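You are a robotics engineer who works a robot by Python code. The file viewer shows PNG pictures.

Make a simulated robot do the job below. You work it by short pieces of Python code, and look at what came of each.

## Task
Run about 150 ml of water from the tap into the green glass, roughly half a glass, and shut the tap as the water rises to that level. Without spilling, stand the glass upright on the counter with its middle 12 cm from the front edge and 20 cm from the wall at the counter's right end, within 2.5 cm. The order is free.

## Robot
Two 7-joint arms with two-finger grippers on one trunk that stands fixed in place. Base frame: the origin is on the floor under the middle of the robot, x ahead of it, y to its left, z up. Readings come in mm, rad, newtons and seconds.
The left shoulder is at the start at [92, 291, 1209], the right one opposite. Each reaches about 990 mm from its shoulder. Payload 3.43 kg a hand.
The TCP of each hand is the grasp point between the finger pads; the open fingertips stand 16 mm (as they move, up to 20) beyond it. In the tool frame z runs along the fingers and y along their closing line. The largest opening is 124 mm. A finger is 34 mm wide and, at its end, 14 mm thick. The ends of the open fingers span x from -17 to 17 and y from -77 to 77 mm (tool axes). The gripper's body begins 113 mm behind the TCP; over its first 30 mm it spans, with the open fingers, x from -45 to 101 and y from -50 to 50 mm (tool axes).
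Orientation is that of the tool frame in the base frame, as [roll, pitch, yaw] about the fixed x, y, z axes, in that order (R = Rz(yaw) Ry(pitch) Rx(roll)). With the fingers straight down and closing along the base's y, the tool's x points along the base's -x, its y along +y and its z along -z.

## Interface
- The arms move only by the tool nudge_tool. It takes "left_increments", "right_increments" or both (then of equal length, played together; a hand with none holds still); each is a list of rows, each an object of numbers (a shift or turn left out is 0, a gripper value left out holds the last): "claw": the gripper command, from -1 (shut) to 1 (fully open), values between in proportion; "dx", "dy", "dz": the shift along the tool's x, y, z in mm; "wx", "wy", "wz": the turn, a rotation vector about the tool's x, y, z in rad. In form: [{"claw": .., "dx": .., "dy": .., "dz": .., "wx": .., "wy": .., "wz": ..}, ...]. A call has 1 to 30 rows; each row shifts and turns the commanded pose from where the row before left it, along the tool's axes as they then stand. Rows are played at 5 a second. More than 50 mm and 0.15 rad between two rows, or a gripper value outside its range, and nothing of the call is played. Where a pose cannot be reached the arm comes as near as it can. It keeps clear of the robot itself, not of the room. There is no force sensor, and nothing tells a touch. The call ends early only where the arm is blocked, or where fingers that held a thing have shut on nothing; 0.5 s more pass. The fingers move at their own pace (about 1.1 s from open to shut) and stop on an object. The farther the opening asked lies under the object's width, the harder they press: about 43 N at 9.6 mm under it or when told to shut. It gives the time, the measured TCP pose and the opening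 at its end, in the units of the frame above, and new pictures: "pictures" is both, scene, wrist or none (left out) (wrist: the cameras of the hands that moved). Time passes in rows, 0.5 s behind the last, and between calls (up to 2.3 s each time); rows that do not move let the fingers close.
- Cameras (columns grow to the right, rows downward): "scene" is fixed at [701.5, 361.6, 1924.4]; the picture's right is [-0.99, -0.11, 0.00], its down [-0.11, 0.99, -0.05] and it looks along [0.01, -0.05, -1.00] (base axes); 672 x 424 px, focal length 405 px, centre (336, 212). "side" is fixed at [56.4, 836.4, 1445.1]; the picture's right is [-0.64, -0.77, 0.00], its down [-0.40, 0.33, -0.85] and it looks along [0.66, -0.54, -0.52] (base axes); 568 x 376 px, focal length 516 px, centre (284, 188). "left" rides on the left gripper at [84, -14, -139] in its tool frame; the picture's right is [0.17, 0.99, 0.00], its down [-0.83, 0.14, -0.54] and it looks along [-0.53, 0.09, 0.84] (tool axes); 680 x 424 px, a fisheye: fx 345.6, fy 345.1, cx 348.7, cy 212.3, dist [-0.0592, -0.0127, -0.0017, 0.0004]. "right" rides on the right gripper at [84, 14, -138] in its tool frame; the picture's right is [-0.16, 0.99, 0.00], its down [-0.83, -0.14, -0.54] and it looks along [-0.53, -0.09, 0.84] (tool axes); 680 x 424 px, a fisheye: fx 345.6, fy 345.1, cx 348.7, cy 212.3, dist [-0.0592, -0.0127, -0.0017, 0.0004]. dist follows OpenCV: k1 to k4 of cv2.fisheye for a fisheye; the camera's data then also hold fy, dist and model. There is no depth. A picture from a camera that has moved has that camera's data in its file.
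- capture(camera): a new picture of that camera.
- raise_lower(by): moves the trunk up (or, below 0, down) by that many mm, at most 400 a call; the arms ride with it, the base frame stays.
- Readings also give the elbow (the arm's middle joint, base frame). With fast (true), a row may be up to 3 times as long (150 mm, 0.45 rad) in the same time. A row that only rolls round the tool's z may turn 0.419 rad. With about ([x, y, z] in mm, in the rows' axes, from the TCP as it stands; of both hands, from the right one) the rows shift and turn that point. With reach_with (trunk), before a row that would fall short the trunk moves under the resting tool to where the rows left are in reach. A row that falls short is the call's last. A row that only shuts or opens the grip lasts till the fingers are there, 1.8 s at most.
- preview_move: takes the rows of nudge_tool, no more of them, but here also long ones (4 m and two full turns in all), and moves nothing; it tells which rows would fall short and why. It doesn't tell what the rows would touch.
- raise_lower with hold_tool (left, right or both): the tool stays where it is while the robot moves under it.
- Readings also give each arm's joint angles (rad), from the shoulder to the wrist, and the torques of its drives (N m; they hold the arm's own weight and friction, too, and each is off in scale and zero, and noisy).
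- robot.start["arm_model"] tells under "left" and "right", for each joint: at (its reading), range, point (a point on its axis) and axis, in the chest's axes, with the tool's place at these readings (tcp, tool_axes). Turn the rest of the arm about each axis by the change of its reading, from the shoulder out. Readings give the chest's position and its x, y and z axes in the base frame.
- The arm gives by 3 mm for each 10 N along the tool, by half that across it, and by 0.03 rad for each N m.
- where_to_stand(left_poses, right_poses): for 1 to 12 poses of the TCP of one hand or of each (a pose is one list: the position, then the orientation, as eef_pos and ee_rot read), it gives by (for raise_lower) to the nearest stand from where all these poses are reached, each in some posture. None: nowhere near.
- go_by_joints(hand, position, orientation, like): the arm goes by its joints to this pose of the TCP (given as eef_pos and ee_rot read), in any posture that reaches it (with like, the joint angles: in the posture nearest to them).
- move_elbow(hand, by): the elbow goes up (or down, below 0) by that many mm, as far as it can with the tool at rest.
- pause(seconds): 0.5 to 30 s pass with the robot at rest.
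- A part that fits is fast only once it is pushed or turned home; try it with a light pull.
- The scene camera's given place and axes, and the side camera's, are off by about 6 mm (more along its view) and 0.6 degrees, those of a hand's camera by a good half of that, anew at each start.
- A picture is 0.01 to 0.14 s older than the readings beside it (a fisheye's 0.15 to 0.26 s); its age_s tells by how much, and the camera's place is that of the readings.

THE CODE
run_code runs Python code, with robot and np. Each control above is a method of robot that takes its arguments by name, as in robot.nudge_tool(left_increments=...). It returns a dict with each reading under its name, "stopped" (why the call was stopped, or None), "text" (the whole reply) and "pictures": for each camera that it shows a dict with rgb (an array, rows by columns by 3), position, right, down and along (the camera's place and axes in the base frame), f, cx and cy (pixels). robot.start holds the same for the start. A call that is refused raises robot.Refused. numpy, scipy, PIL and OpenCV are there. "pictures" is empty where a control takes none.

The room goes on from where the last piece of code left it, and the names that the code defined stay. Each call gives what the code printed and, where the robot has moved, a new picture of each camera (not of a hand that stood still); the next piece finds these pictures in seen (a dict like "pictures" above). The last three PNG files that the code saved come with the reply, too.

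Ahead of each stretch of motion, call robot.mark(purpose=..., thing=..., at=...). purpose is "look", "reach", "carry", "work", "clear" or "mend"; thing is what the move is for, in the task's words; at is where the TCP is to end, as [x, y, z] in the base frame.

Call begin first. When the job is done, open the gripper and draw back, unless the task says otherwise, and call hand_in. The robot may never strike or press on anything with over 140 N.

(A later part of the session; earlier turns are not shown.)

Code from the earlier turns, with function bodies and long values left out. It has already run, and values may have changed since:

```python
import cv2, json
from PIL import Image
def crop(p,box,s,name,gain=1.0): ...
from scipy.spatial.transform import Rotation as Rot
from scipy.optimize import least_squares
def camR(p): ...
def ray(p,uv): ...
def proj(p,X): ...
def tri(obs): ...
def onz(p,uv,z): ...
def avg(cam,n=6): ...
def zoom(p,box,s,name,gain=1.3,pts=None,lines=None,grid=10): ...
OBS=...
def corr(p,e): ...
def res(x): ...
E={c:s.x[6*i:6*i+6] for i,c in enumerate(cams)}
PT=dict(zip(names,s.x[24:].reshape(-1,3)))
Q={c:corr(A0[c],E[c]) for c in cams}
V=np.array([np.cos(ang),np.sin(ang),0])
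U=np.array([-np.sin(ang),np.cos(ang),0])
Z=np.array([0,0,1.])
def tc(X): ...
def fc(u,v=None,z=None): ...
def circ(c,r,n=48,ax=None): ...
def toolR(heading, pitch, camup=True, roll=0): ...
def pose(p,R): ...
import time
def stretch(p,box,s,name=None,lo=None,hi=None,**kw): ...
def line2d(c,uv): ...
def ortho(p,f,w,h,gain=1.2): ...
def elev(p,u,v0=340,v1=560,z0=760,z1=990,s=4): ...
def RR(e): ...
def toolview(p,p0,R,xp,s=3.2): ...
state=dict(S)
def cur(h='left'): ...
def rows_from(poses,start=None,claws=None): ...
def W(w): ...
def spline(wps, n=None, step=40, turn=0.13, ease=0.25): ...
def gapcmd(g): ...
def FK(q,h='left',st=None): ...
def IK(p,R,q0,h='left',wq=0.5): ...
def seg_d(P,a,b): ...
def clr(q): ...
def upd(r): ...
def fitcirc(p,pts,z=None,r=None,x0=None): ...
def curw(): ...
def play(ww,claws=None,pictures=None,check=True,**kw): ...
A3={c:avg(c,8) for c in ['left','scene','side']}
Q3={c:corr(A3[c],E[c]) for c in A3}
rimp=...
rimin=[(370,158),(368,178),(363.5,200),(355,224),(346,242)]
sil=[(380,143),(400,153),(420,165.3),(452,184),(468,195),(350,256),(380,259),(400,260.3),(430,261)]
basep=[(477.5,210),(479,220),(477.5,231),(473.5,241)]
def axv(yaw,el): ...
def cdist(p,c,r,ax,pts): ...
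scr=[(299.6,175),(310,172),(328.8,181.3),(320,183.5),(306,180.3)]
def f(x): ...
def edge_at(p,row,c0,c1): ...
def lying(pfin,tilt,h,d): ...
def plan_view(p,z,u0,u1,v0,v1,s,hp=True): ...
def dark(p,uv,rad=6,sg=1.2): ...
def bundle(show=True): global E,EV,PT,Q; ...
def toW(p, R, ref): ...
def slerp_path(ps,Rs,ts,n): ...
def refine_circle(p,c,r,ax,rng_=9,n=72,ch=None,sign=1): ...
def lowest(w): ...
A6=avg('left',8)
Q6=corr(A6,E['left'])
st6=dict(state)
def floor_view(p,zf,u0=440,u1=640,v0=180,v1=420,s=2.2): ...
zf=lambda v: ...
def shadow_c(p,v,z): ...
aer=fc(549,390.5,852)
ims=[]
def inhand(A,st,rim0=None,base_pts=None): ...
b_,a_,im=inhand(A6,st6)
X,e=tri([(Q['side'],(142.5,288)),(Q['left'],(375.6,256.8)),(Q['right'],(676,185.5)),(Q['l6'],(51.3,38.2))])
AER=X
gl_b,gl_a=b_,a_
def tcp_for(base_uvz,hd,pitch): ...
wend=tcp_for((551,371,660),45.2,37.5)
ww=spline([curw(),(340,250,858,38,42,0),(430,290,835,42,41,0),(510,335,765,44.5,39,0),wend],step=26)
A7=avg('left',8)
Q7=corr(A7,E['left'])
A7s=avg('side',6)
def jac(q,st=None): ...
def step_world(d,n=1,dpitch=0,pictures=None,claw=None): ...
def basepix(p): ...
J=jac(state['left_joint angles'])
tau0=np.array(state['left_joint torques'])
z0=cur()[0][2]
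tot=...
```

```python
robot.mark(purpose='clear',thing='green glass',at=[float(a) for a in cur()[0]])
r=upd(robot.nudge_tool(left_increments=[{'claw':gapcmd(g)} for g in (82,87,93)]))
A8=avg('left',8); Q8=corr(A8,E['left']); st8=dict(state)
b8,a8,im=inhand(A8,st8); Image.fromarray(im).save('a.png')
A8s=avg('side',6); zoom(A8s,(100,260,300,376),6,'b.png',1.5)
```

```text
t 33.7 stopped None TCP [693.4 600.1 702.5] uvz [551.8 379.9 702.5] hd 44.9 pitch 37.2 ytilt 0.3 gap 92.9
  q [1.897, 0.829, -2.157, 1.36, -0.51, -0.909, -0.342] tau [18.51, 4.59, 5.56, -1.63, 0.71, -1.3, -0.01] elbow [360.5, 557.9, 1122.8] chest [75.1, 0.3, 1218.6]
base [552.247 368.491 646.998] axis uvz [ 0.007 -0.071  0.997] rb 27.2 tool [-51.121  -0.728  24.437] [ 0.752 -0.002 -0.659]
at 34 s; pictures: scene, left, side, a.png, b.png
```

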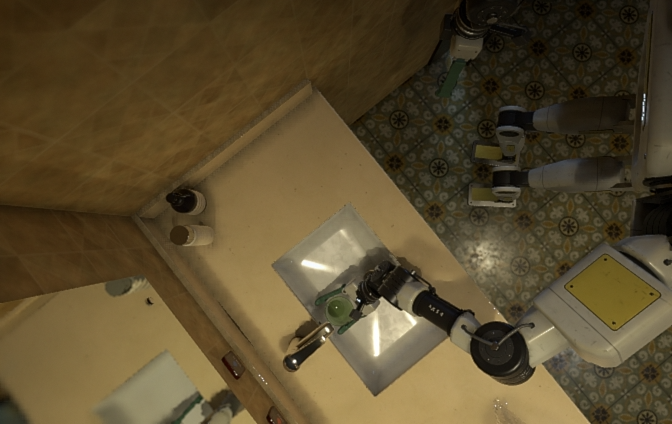

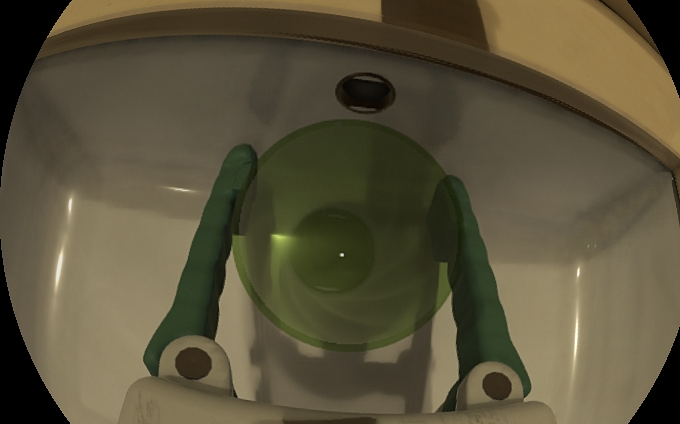

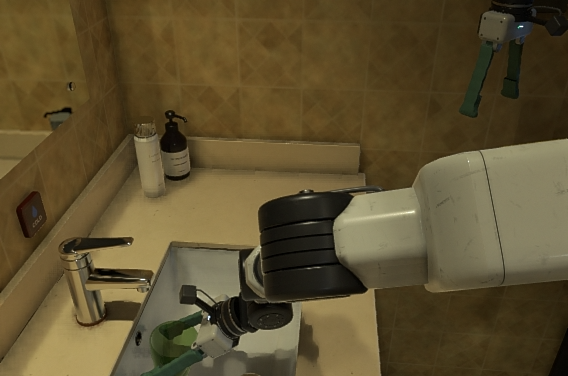

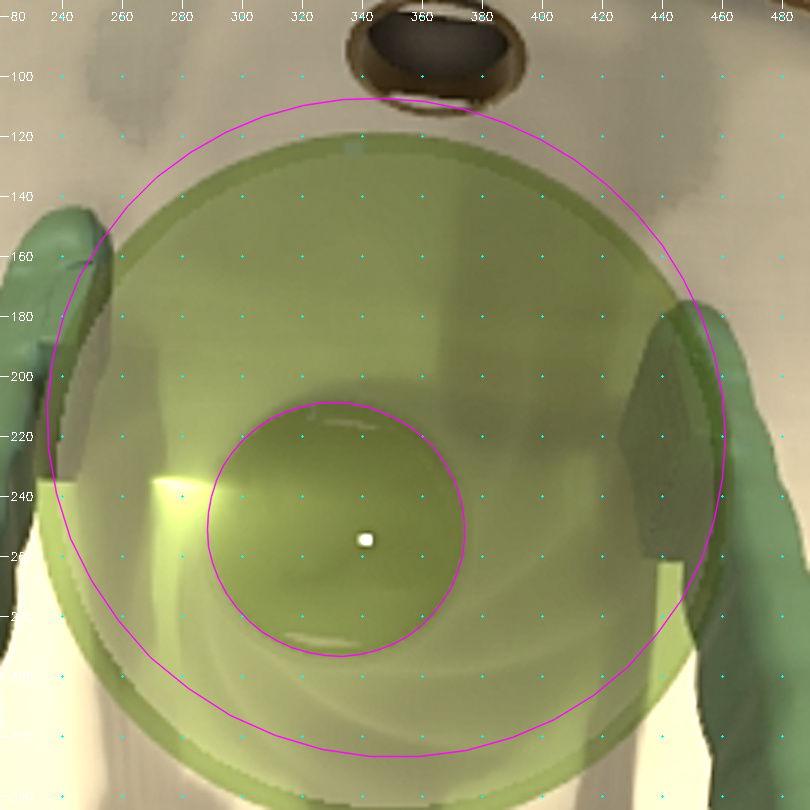

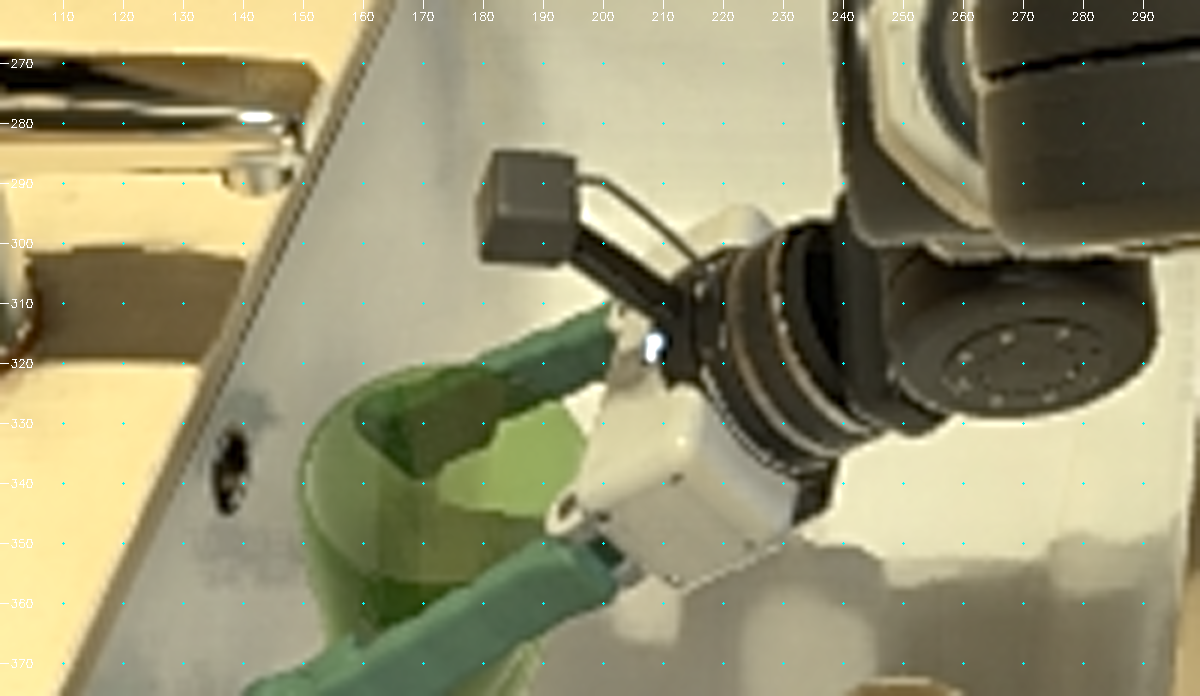

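```python
def fitglass(q,b,a,rng_=6,fixrb=26.7,box=(215,70,490,370),s=3,gain=1.8,base=True):
    for it in range(2):
        pts=refine_circle(q,b+97.5*a,42.4,a,rng_,ch=lambda im:np.log(im[...,2]+4)-0.5*np.log(im[...,1]+4))
        pb=refine_circle(q,b+a,fixrb,a,rng_)
        def f(x):
            aa=Rot.from_rotvec([x[3],x[4],0]).apply(a)
            return np.r_[cdist(q,x[:3]+97.5*aa,42.4,aa,pts),cdist(q,x[:3]+aa,fixrb,aa,pb)]
        x=least_squares(f,np.r_[b,0,0],loss='cauchy',f_scale=.7,x_scale=[1,1,1,.02,.02]).x
        a=Rot.from_rotvec([x[3],x[4],0]).apply(a); b=x[:3]; rng_=3
    print('base',tc(b),'axis uvz',np.array([a@U,a@V,a[2]]),'rim',tc(b+97.5*a))
    return b,a,[proj(q,circ(b+97.5*a,42.4,ax=a)),proj(q,circ(b+a,fixrb,ax=a))]
print(proj(Q8,PT['overflow']))
d=PT['overflow']-onz(Q8,(365,92),PT['overflow'][2]); print('shift',d@U,d@V)
Q8c=dict(Q8); Q8c['position']=Q8['position']+d
a=-0.15*V+.02*U+Z; a/=np.linalg.norm(a)
gb,ga,L=fitglass(Q8,fc(553,372,653),a,10)
stream=np.array([AER-Z*t for t in (100,105,110)])
zoom(Q8,(215,60,490,370),3.4,'a.png',1.8,lines=L,pts=proj(Q8c,stream[:2]),grid=20)
Qs=corr(A8s,E['side'])
zoom(Qs,(120,270,220,376),9,'b.png',1.5,lines=[proj(Qs,[AER,AER-103*Z]),proj(Qs,circ(gb+d+97.5*ga,42.4,ax=ga))])
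b7,a7,_=fitglass(Q7,fc(549,373,661),-0.08*V+Z*.997,6)
```

```text
[[364.766  92.197]]
shift 0.09574273819781298 -0.14360129820493966
base [552.288 367.531 649.549] axis uvz [ 0.002 -0.155  0.988] rim [552.509 352.404 745.868]
base [548.096 372.841 660.632] axis uvz [-0.004 -0.103  0.995] rim [547.707 362.772 757.63 ]
at 34 s; pictures: a.png, b.png
```

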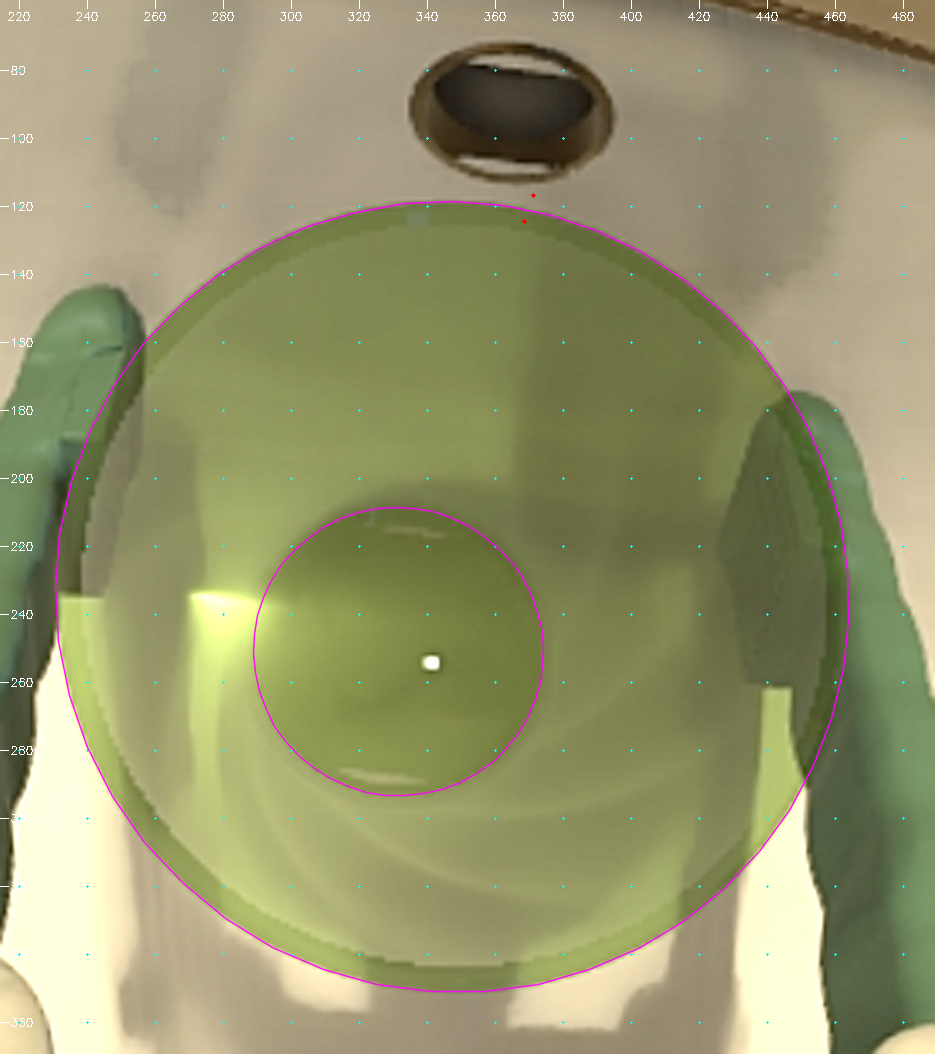

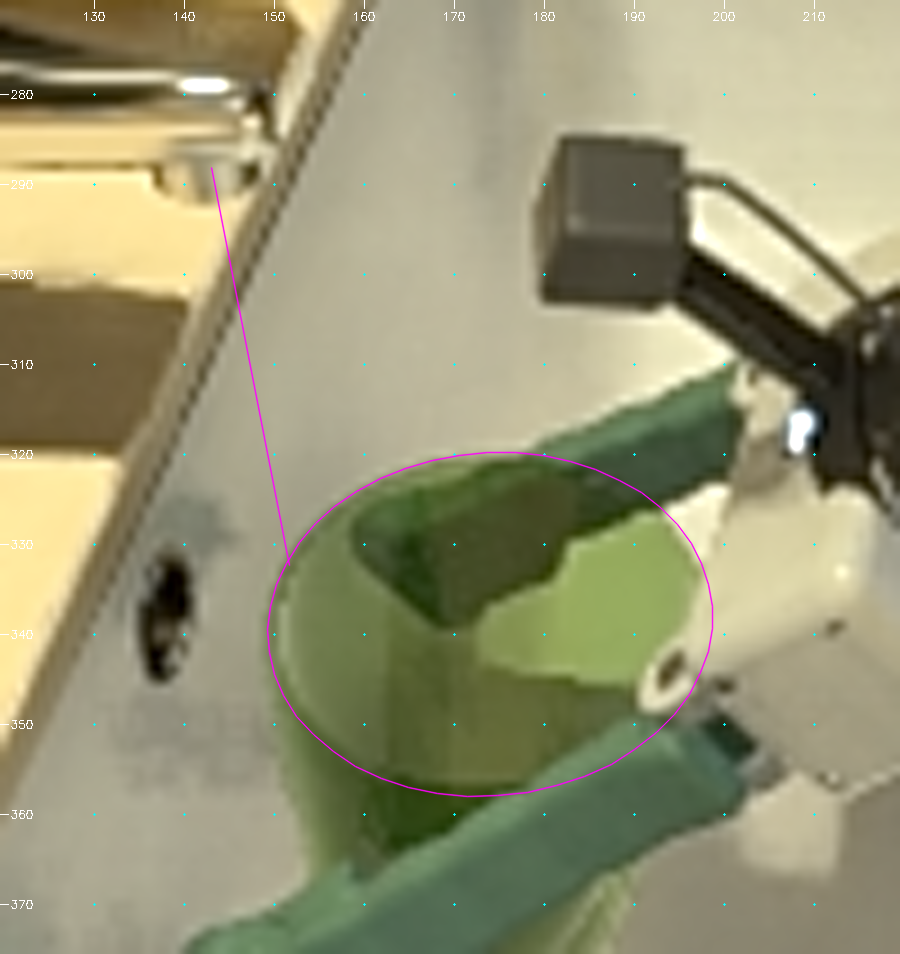

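```python
GB,GA=gb.copy(),ga.copy()
Rlv=toolR(45.2,18,True,90); print('x',Rlv[:,0]@U,'y',Rlv[2,1])
wl=np.array([549,395,955,45.2,18,90.]); wlp=np.r_[tc(fc(*wl[:3])-42*Rlv[:,2]),wl[3:]]
robot.mark(purpose='reach',thing='tap',at=[float(a) for a in fc(*wl[:3])])
w0=curw()
ww=spline([w0,(551,355,728,45,37,0),(551,312,790,45,35,4),(550,305,880,45,26,50),(549,330,950,45,19,84),wlp],step=30,turn=.14); print(ww.round())
print(robot.preview_move(left_increments=rows_from([W(w) for w in np.vstack([ww,wl,wl+[0,8,25,0,8,0]])]))['text'])
n=len(ww); cl=[gapcmd(g) for g in np.interp(np.arange(n+1),[0,1,7,n-3],[108,116,116,48])]
r=play(np.vstack([w0,ww]),cl)
A9=avg('left',8); Q9=corr(A9,E['left']); st9=dict(state); A9s=avg('side',8); Qs=corr(A9s,E['side'])
```

```text
x -1.0 y -0.9510565162951535
[[552. 373. 709.  45.  37.   0.]
 [551. 359. 723.  45.  37.   0.]
 [551. 341. 745.  45.  37.   0.]
 [551. 323. 767.  45.  36.   2.]
 [551. 312. 792.  45.  35.   4.]
 [551. 309. 815.  45.  33.  11.]
 [551. 307. 830.  45.  32.  18.]
 [551. 306. 842.  45.  30.  26.]
 [550. 306. 852.  45.  29.  33.]
 [550. 305. 863.  45.  28.  40.]
 [550. 305. 876.  45.  26.  48.]
 [550. 306. 890.  45.  25.  55.]
 [550. 308. 904.  45.  23.  62.]
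 [549. 313. 918.  45.  22.  70.]
 [549. 321. 934.  45.  20.  77.]
 [549. 331. 951.  45.  19.  84.]
 [549. 347. 963.  45.  18.  88.]
 [549. 355. 968.  45.  18.  90.]]
every row is in reach
preview: every row is in reach
t 37.9 stopped None TCP [679.3 580.9 968.3] uvz [548.3 356.3 968.3] hd 45.3 pitch 18.3 ytilt -71.7 gap 47.6
  q [2.534, 0.677, -2.562, 1.85, -1.365, -1.061, -0.967] tau [18.86, -5.98, 4.26, -2.12, -1.24, -1.58, 0.02] elbow [389.5, 517.4, 1301.2] chest [75.2, -0.0, 1218.2]
at 38 s; pictures: scene, left, side
```

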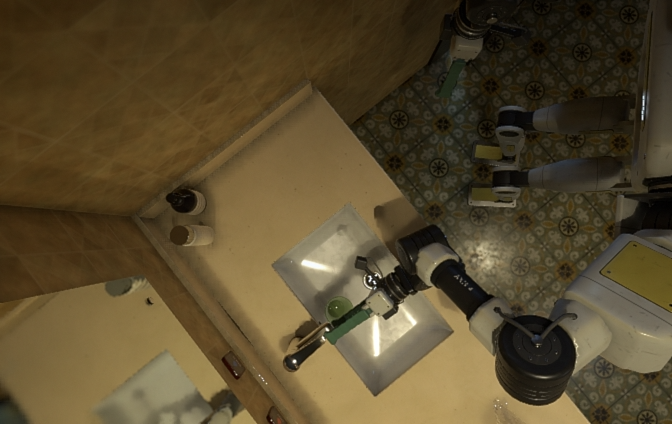

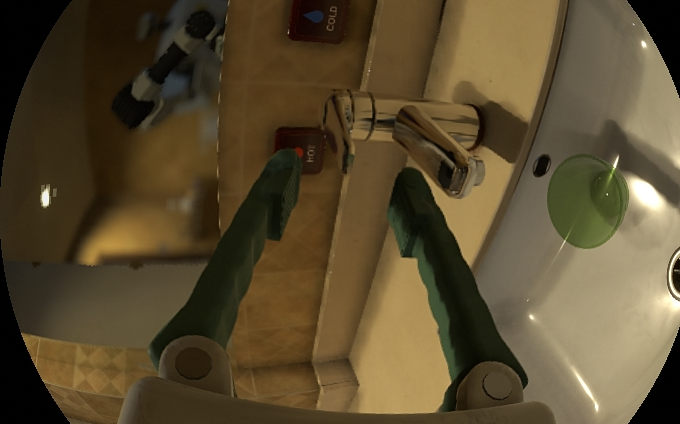

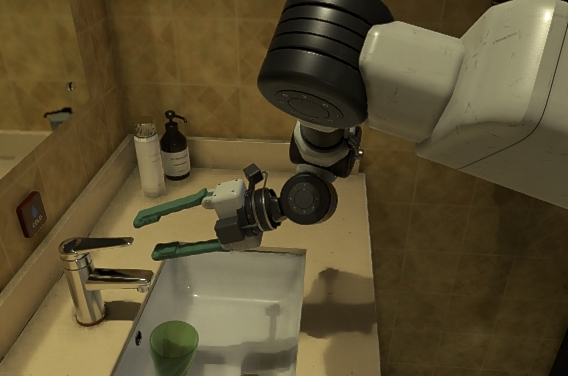

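```python
zoom(Q9,(300,70,510,215),6,'a.png',1.8,pts=proj(Q9,[AER,PT['tip']]),lines=[proj(Q9,circ(AER,9.5))])
L=[proj(Q9,circ(GB+97.5*GA,42.4,ax=GA)),proj(Q9,circ(GB+GA,26.7,ax=GA)),proj(Q9,np.linspace(AER,AER-106*Z,10))]
a=zoom(Q9,(520,140,650,260),6,None,1.5,pts=proj(Q9,[PT['overflow']]),lines=L)
L=[proj(Qs,circ(GB+97.5*GA,42.4,ax=GA)),proj(Qs,circ(GB+GA,26.7,ax=GA)),proj(Qs,np.linspace(AER,AER-106*Z,10))]
b=zoom(Qs,(130,296,210,376),9,None,1.5,pts=proj(Qs,[PT['overflow']]),lines=L)
Image.fromarray(np.hstack([a,b])).save('b.png')
Image.fromarray(np.hstack([elev(Q9,550,340,540,820,1000,4),elev(Q9,540,340,540,820,1000,4)])).save('c.png')
```

```text
at 38 s; pictures: a.png, b.png, c.png
```

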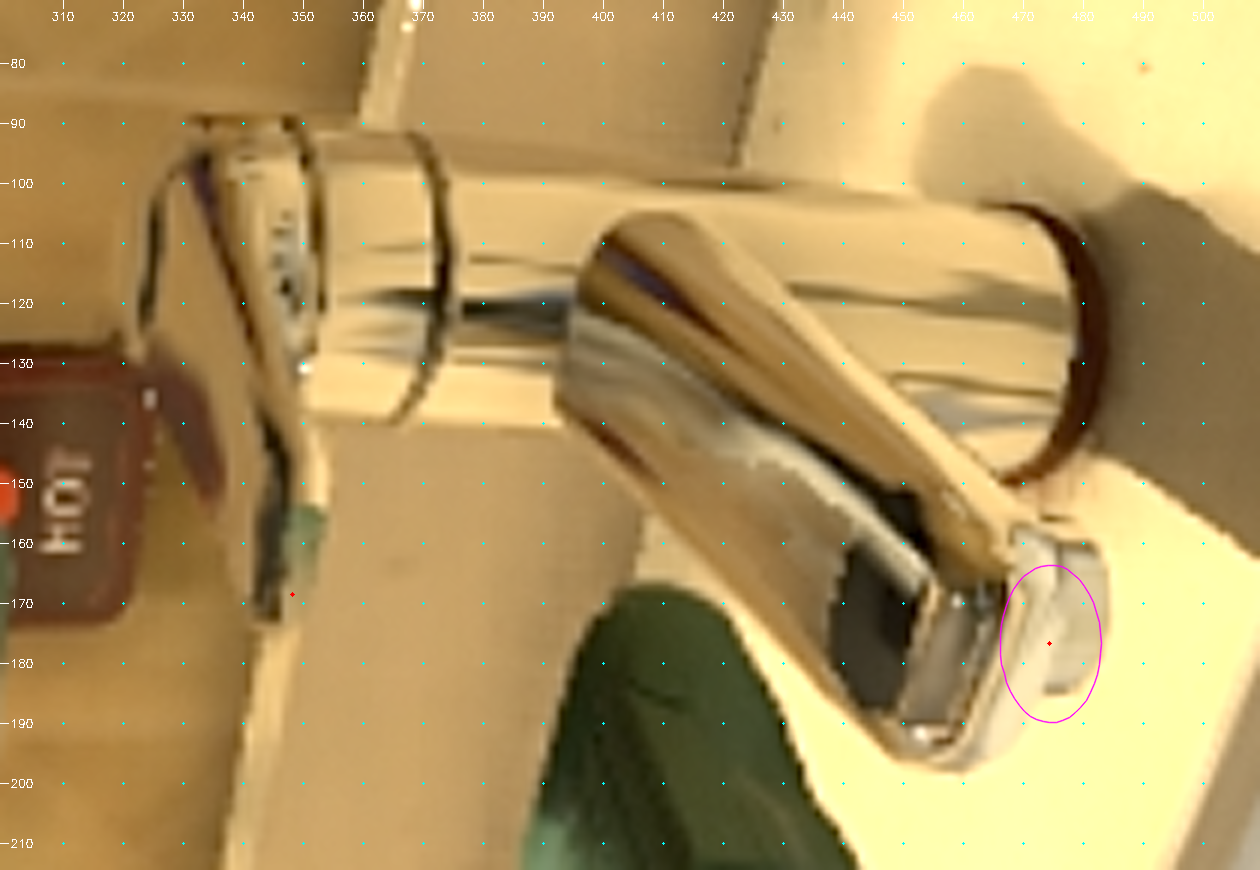

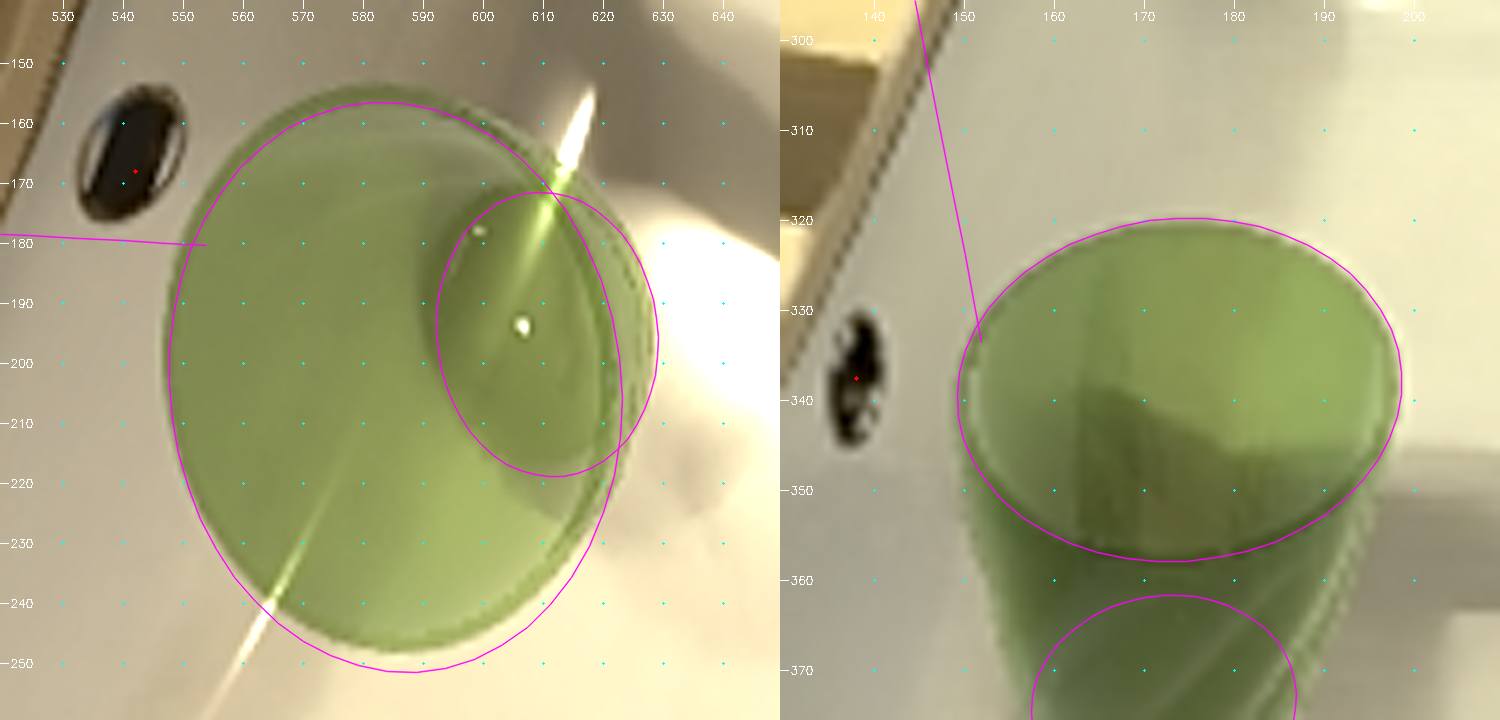

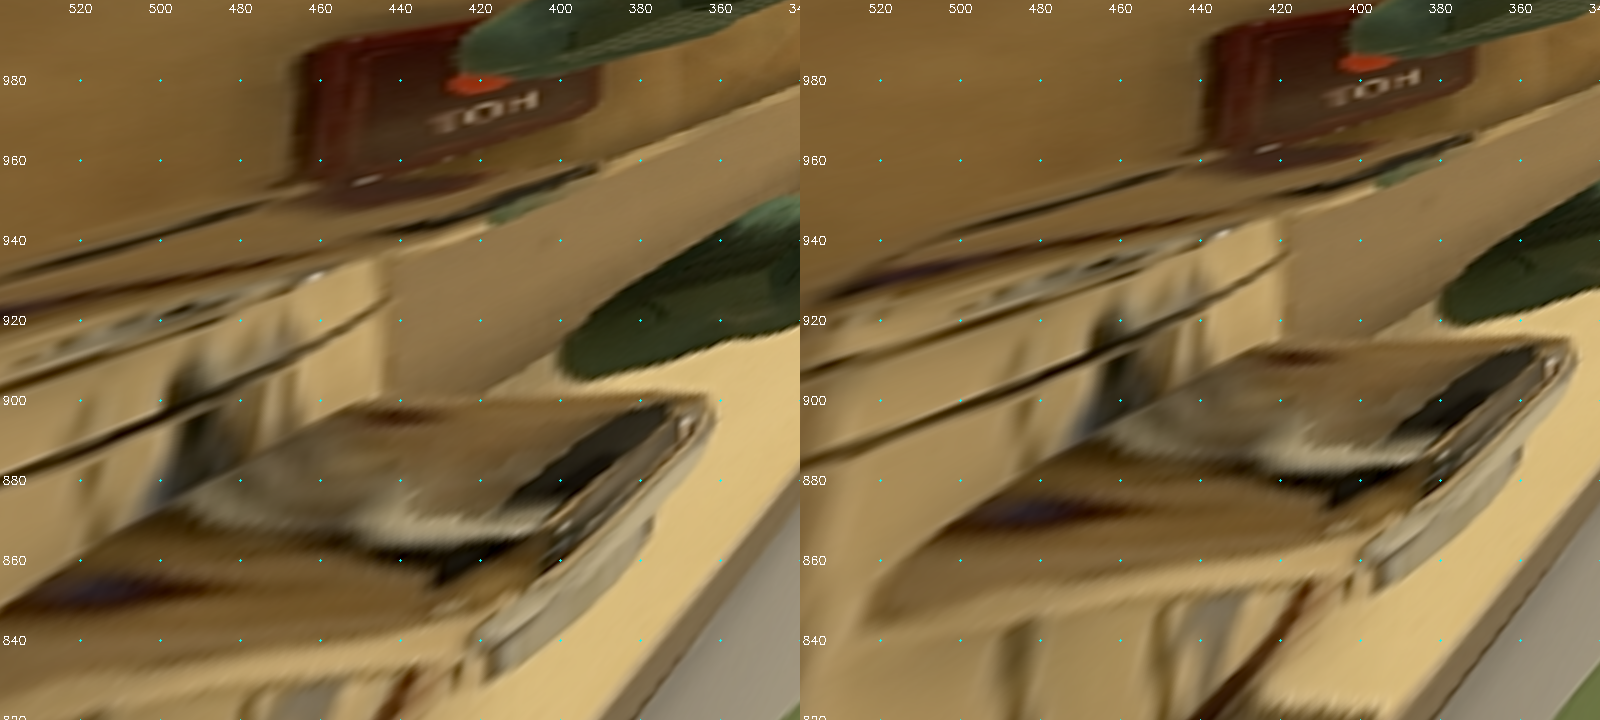

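```python
robot.mark(purpose='reach',thing='tap',at=[float(a) for a in fc(549,396,955.5)])
p,R=cur(); tgt=fc(549,396,955.5)
poses=[(p+(tgt-p)*s,R) for s in (.15,.45,.75,.93,1,1,1)]
cl=[gapcmd(g) for g in (48,44,38,30,22,13,0)]
rows=rows_from(poses,claws=cl)
print(robot.preview_move(left_increments=rows+rows_from([(tgt+8*V+22*Z,R)],start=(tgt,R)))['text'])
r=upd(robot.nudge_tool(left_increments=rows,pictures='both'))
pl=r['pictures']['left']; ps=r['pictures']['side']
zoom(pl,(280,70,660,270),3.5,'a.png',1.7,grid=20)
zoom(ps,(40,200,260,376),5,'b.png',1.4,grid=20)
```

```text
every row is in reach
t 40.2 stopped None TCP [706.6 609.9 956.2] uvz [549.4 396.2 956.2] hd 45.0 pitch 18.2 ytilt -71.8 gap 6.2
  q [2.457, 0.84, -2.421, 1.738, -1.073, -1.14, -1.438] tau [18.38, -7.06, 6.15, -3.41, 0.06, -2.07, 0.01] elbow [359.8, 563.0, 1269.5] chest [75.8, 0.8, 1219.3]
Traceback (most recent call last):
  File "code46", line 9, in <module>
    pl=r['pictures']['left']; ps=r['pictures']['side']
                                 ~~~~~~~~~~~~~^^^^^^^^
KeyError: 'side'
at 40 s; pictures: scene, left, side
```

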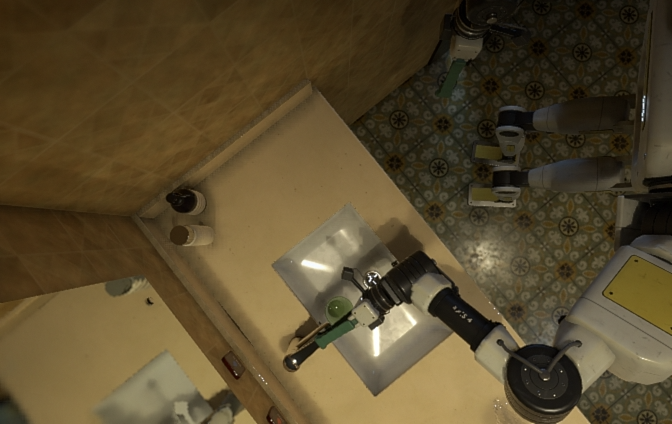

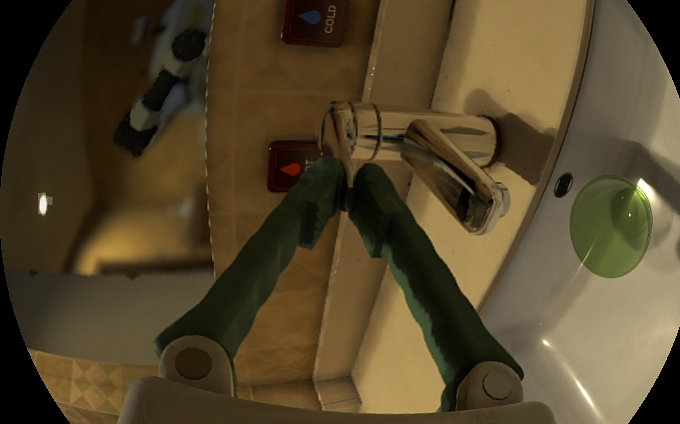

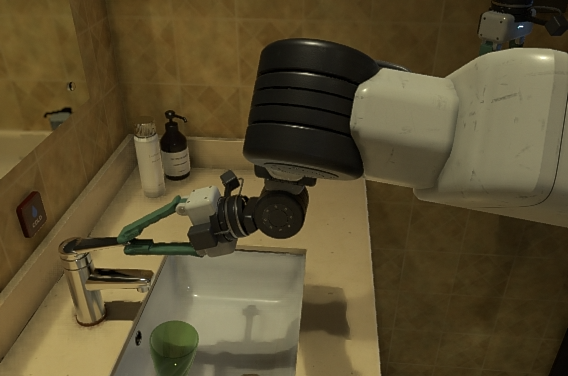

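```python
A10={c:avg(c,8) for c in['left','side','scene']}; st10=dict(state)
p3=Q['l3']; Q3['scene']=corr(A3['scene'],E['scene'])
def f3(x):
    c=x[:3];a=axv(x[3],x[4])
    sl=[]
    for uv in sil:
        o,d=ray(p3,uv); n=np.cross(a,d); rr=(o-c)@n/np.linalg.norm(n); t=np.linalg.solve(np.c_[a,-d,n],o-c)[0]; sl.append(abs(rr)-(42.4+x[6]*t+x[7]*t*t/100))
    return np.r_[cdist(p3,c,42.4,a,rimp),np.array(cdist(p3,c,41,a,rimin))*.7,cdist(p3,c-x[5]*a,26.7,a,basep),np.array(cdist(Q3['scene'],c,42.3,a,scr))*.4,np.array(sl)*1.4]
s=least_squares(f3,[785,220,823,np.radians(84),.15,97,.1,0]); x=s.x; print(x,np.degrees(x[3:5]),s.fun.round(1))
c3=x[:3];a3=axv(*x[3:5])
def tang(h,r):
    o=p3['position']; w=(o-c3)-((o-c3)@a3)*a3; D=np.linalg.norm(w); w=w/D; s_=np.cross(a3,w)
    ho=97.5+(o-c3)@a3; cs=(np.abs(r)+0.16*(ho-h))/D
    return c3+(h-97.5)[:,None]*a3+(np.abs(r)*cs)[:,None]*w+(r*np.sqrt(1-cs**2))[:,None]*s_
im=ortho(p3,lambda x,y:tang(105-y/9,x/9-50),900,int(115*9),2.6)
for h in range(0,101,10):
    cv2.putText(im,str(h),(2,(105-h)*9+4),0,.45,(255,0,0),1)
    for r_ in range(-45,50,5): cv2.circle(im,((r_+50)*9,(105-h)*9),1,(255,0,0),-1)
for r_ in range(-40,50,10): cv2.putText(im,str(r_),((r_+50)*9-10,14),0,.45,(255,0,0),1)
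Image.fromarray(im).save('a.png')
zoom(A10['left'],(280,70,660,290),3.5,'b.png',1.7,grid=20)
```

```text
[782.947 217.842 830.104   1.472   0.201  96.022   0.097  -0.063] [84.356 11.496] [-0.4 -0.4 -0.1 -0.3 -0.2  0.1  0.5  0.4  0.2 -0.1 -0.7 -0.4  0.2  0.3  0.5 -0.5  0.3  0.4 -0.2 -0.2 -0.1 -0.1 -0.   0.   0.6  0.6 -0.6  0.2  0.1 -0.  -0.
 -0.  -0.2]
at 40 s; pictures: a.png, b.png
```

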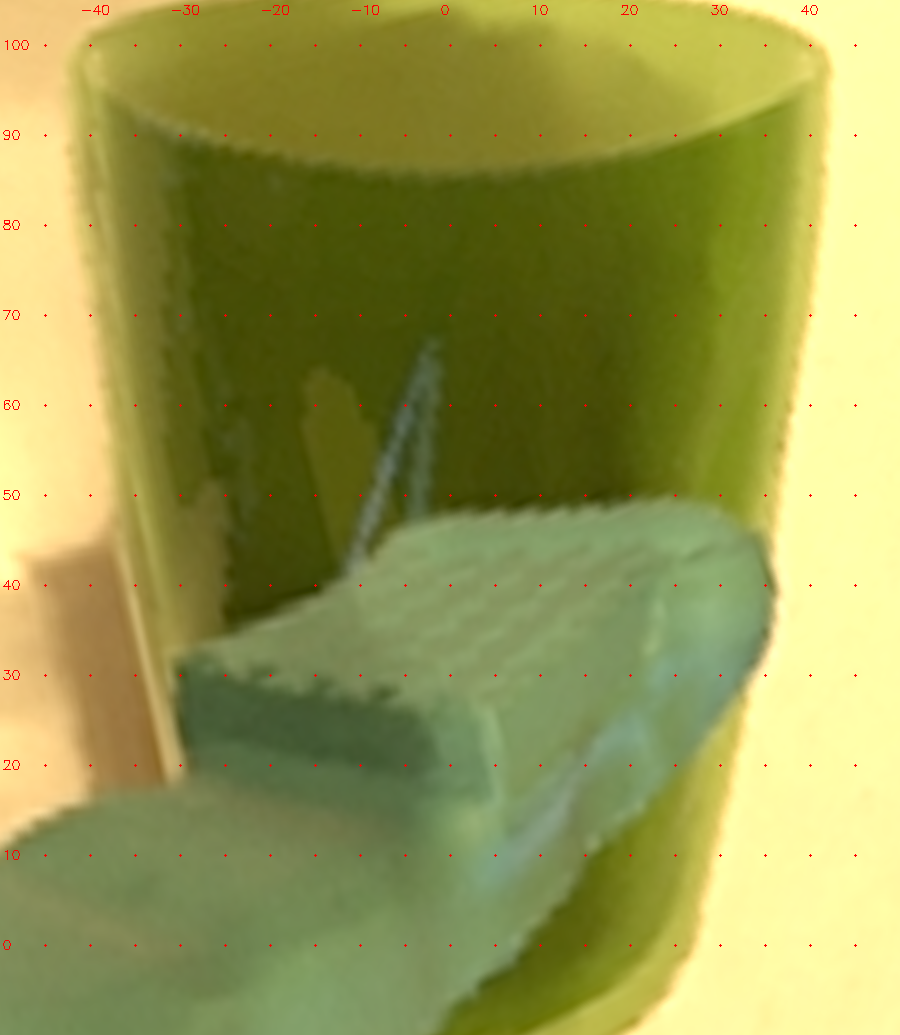

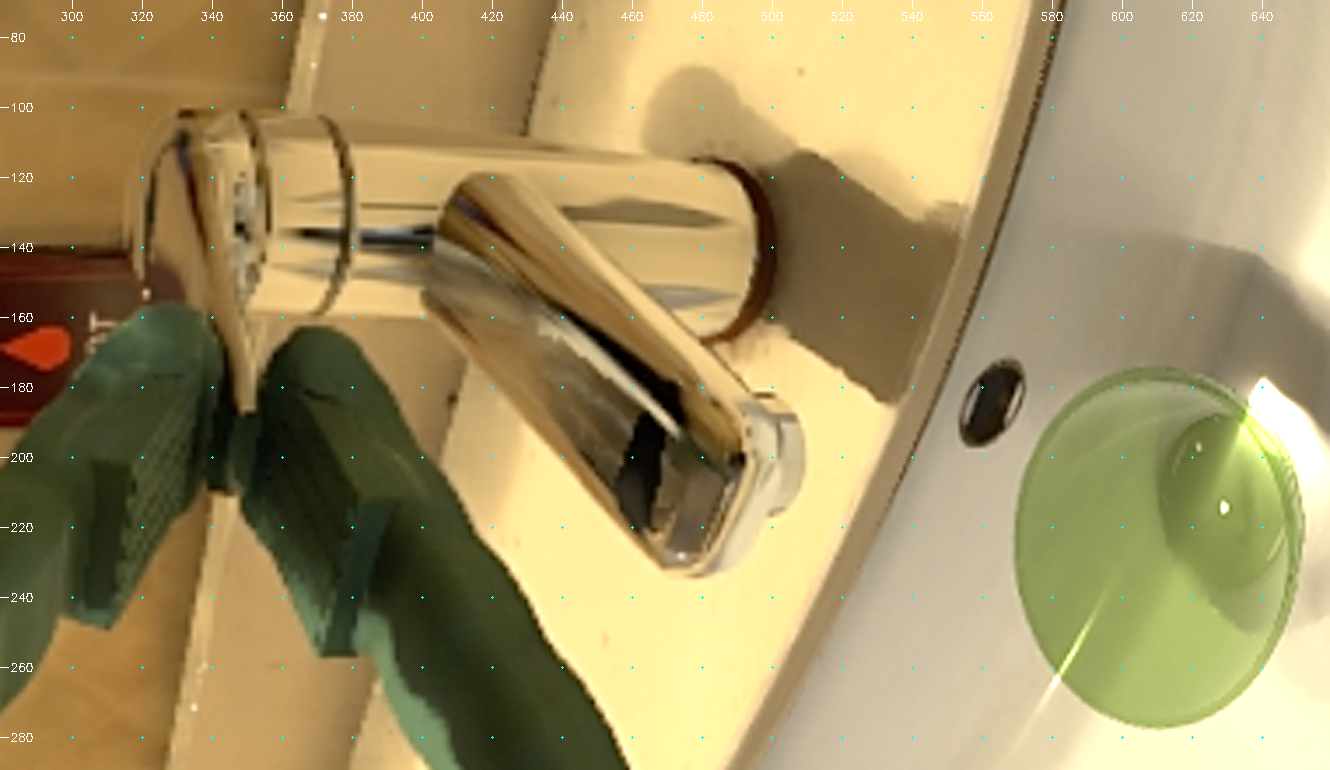

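```python
def rin(h): t=h-97.5; return 42.4+.097*t-.063*t*t/100-2.8
hs=np.linspace(4.8,97.5,400); vols=np.r_[0,np.cumsum(np.pi*rin((hs[1:]+hs[:-1])/2)**2*np.diff(hs))]/1000
h_of=lambda v:float(np.interp(v,vols,hs)); v_of=lambda h:float(np.interp(h,hs,vols))
print(vols[-1],[round(h_of(v),1) for v in(50,100,150,200)])
def surf(h,b=None,a=None,n=48):
    b=GB if b is None else b; a=GA if a is None else a
    e1=np.cross(a,V);e1/=np.linalg.norm(e1);e2=np.cross(a,e1); t=np.linspace(0,2*np.pi,n+1)[:,None]; e=np.cos(t)*e1+np.sin(t)*e2
    hh=np.full(n+1,float(h))
    for _ in range(5): hh=h-rin(hh)*e[:,2]/a[2]
    return b+hh[:,None]*a+rin(hh)[:,None]*e
def align(p,cam='left'):
    # small turn of the camera so that the modelled rim falls on the seen rim
    q=corr(p,E[cam]); pts=refine_circle(q,GB+97.5*GA,42.4,GA,6 if cam=='left' else 3,n=36,ch=lambda im:np.log(im[...,2]+4)-0.8*np.log(im[...,1]+4))
    s=least_squares(lambda x:cdist(corr(q,np.r_[0,0,0,x,0]),GB+97.5*GA,42.4,GA,pts),[0.,0.],loss='cauchy',f_scale=.7,x_scale=.003,max_nfev=12)
    return corr(q,np.r_[0,0,0,s.x,0])
LOG=[]
def show(pl,ps,marks=(50,100,150)):
    q=align(pl); qs=corr(ps,E['side'])
    a=zoom(q,(470,160,670,295),5.5,None,1.5,grid=0); b=zoom(qs,(120,270,210,376),7,None,1.5,grid=0)
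    Image.fromarray(np.hstack([a[:742],b[:742]])).save('a.png')
    a=zoom(q,(550,165,670,290),6,None,1.5,grid=0,pts=np.vstack([proj(q,surf(h_of(v),n=24)) for v in marks])); b=zoom(qs,(135,301,210,376),10,None,1.5,grid=0,pts=np.vstack([proj(qs,surf(h_of(v),n=24)) for v in marks]))
    Image.fromarray(np.hstack([a[:750],b[:750]])).save('b.png')
PIV=fc(549,496,918); CON=fc(549,413,951); lever=0.0
def lever_to(deg,n=1,pictures='wrist'):
    global lever
    f=lambda d:Rot.from_rotvec(U*np.radians(d)).apply(CON-PIV)
    p,R=cur(); poses=[(p+f(lever+(deg-lever)*(i+1)/n)-f(lever),R) for i in range(n)]
    assert (f(1)-f(0))[2]>0
    lever=deg
    return upd(robot.nudge_tool(left_increments=rows_from(poses),**({'pictures':pictures} if pictures else {})))
t=time.time(); show(A10['left'],A10['side']); print('show takes',time.time()-t)
robot.mark(purpose='work',thing='tap',at=[float(a) for a in fc(549,398.5,961.5)])
r=lever_to(3.5,2); ps=robot.capture(camera='side')['pictures']['side']
LOG.append((r['clock'],lever,r['pictures']['left'],ps)); show(r['pictures']['left'],ps)
```

```text
328.010493872429 [26.0, 42.6, 56.8, 69.4]
show takes 0.7693555355072021
t 41.0 stopped None TCP [707.4 610.6 960.6] uvz [549.3 397.2 960.6] hd 44.9 pitch 18.2 ytilt -71.8 gap 6.2
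  q [2.44, 0.876, -2.361, 1.742, -1.065, -1.154, -1.506] tau [20.32, -5.29, 6.77, -4.36, -0.01, -2.77, 0.11] elbow [350.0, 570.0, 1264.5] chest [75.7, 0.8, 1219.6]
at 42 s; pictures: scene, left, side, a.png, b.png
```

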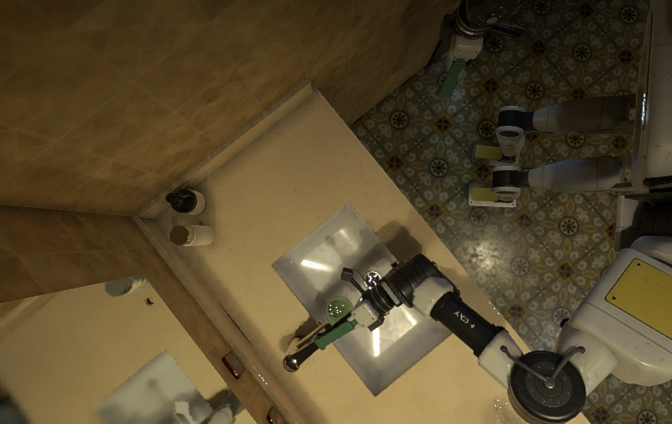

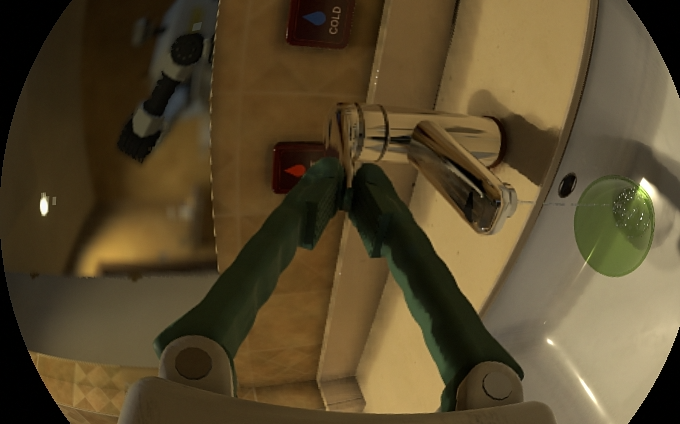

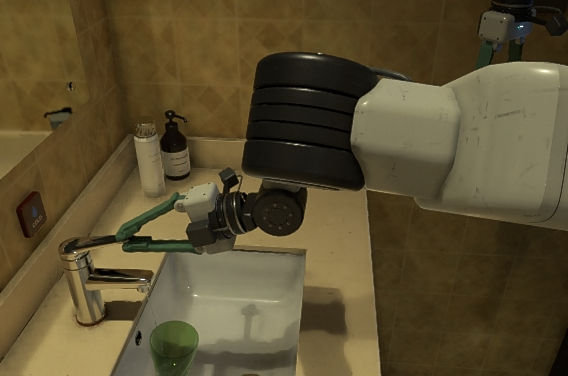

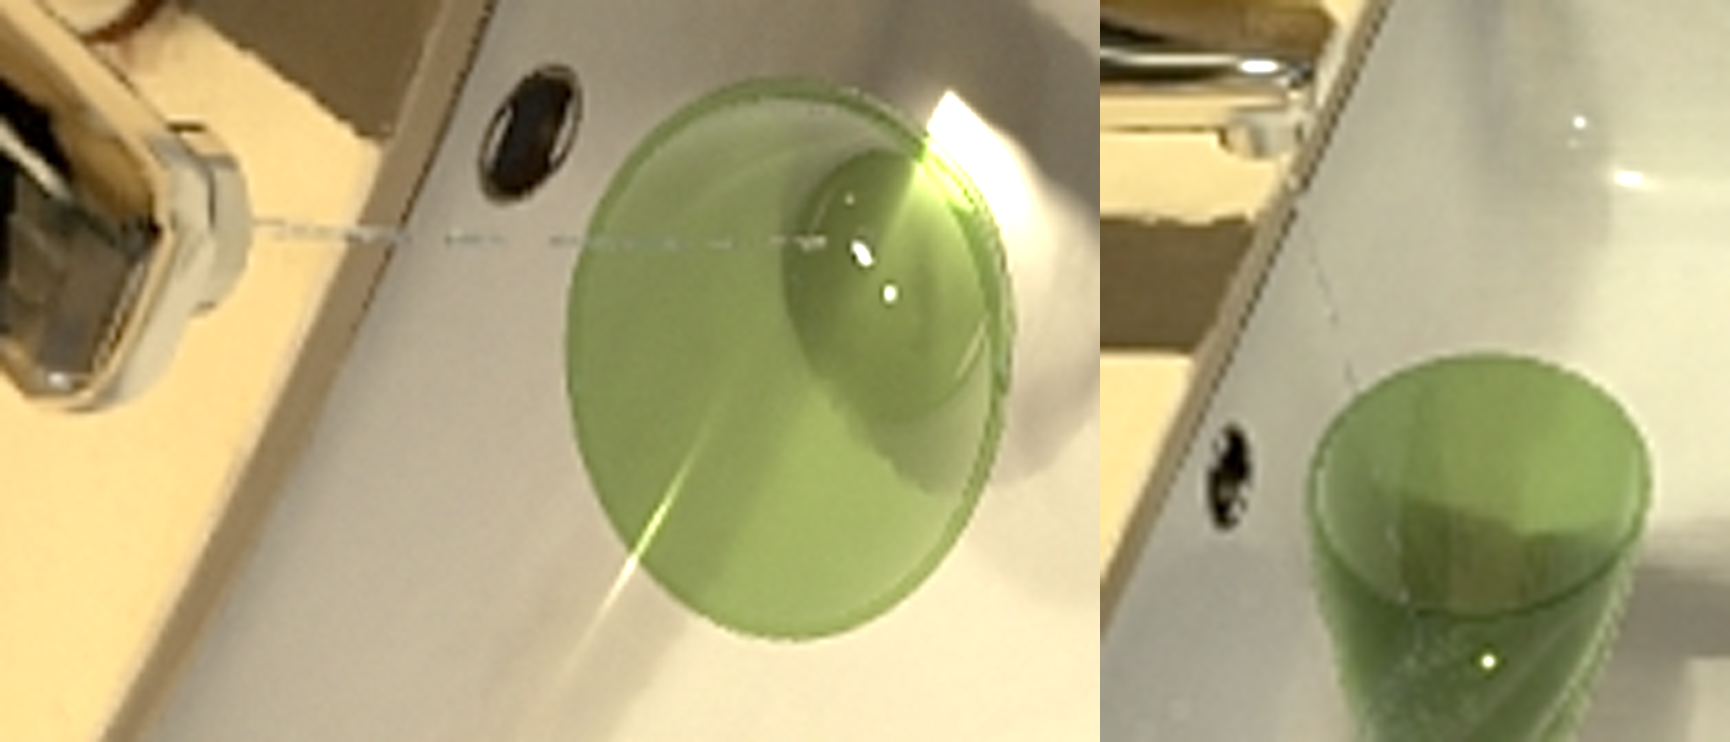

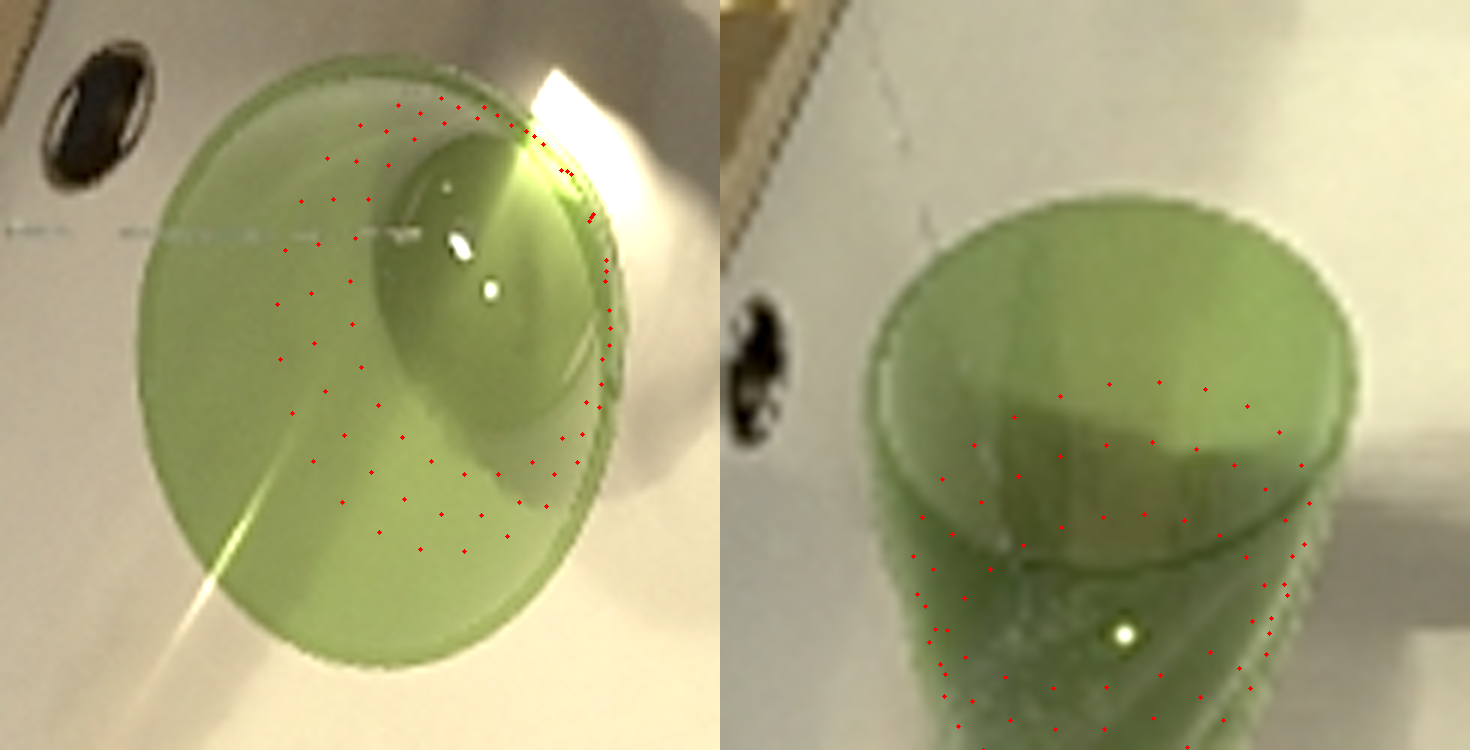

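```python
LOG.append((42,lever,seen['left'],seen['side'])); show(seen['left'],seen['side'],(10,50,100,150))
```

```text
at 42 s; pictures: a.png, b.png
```

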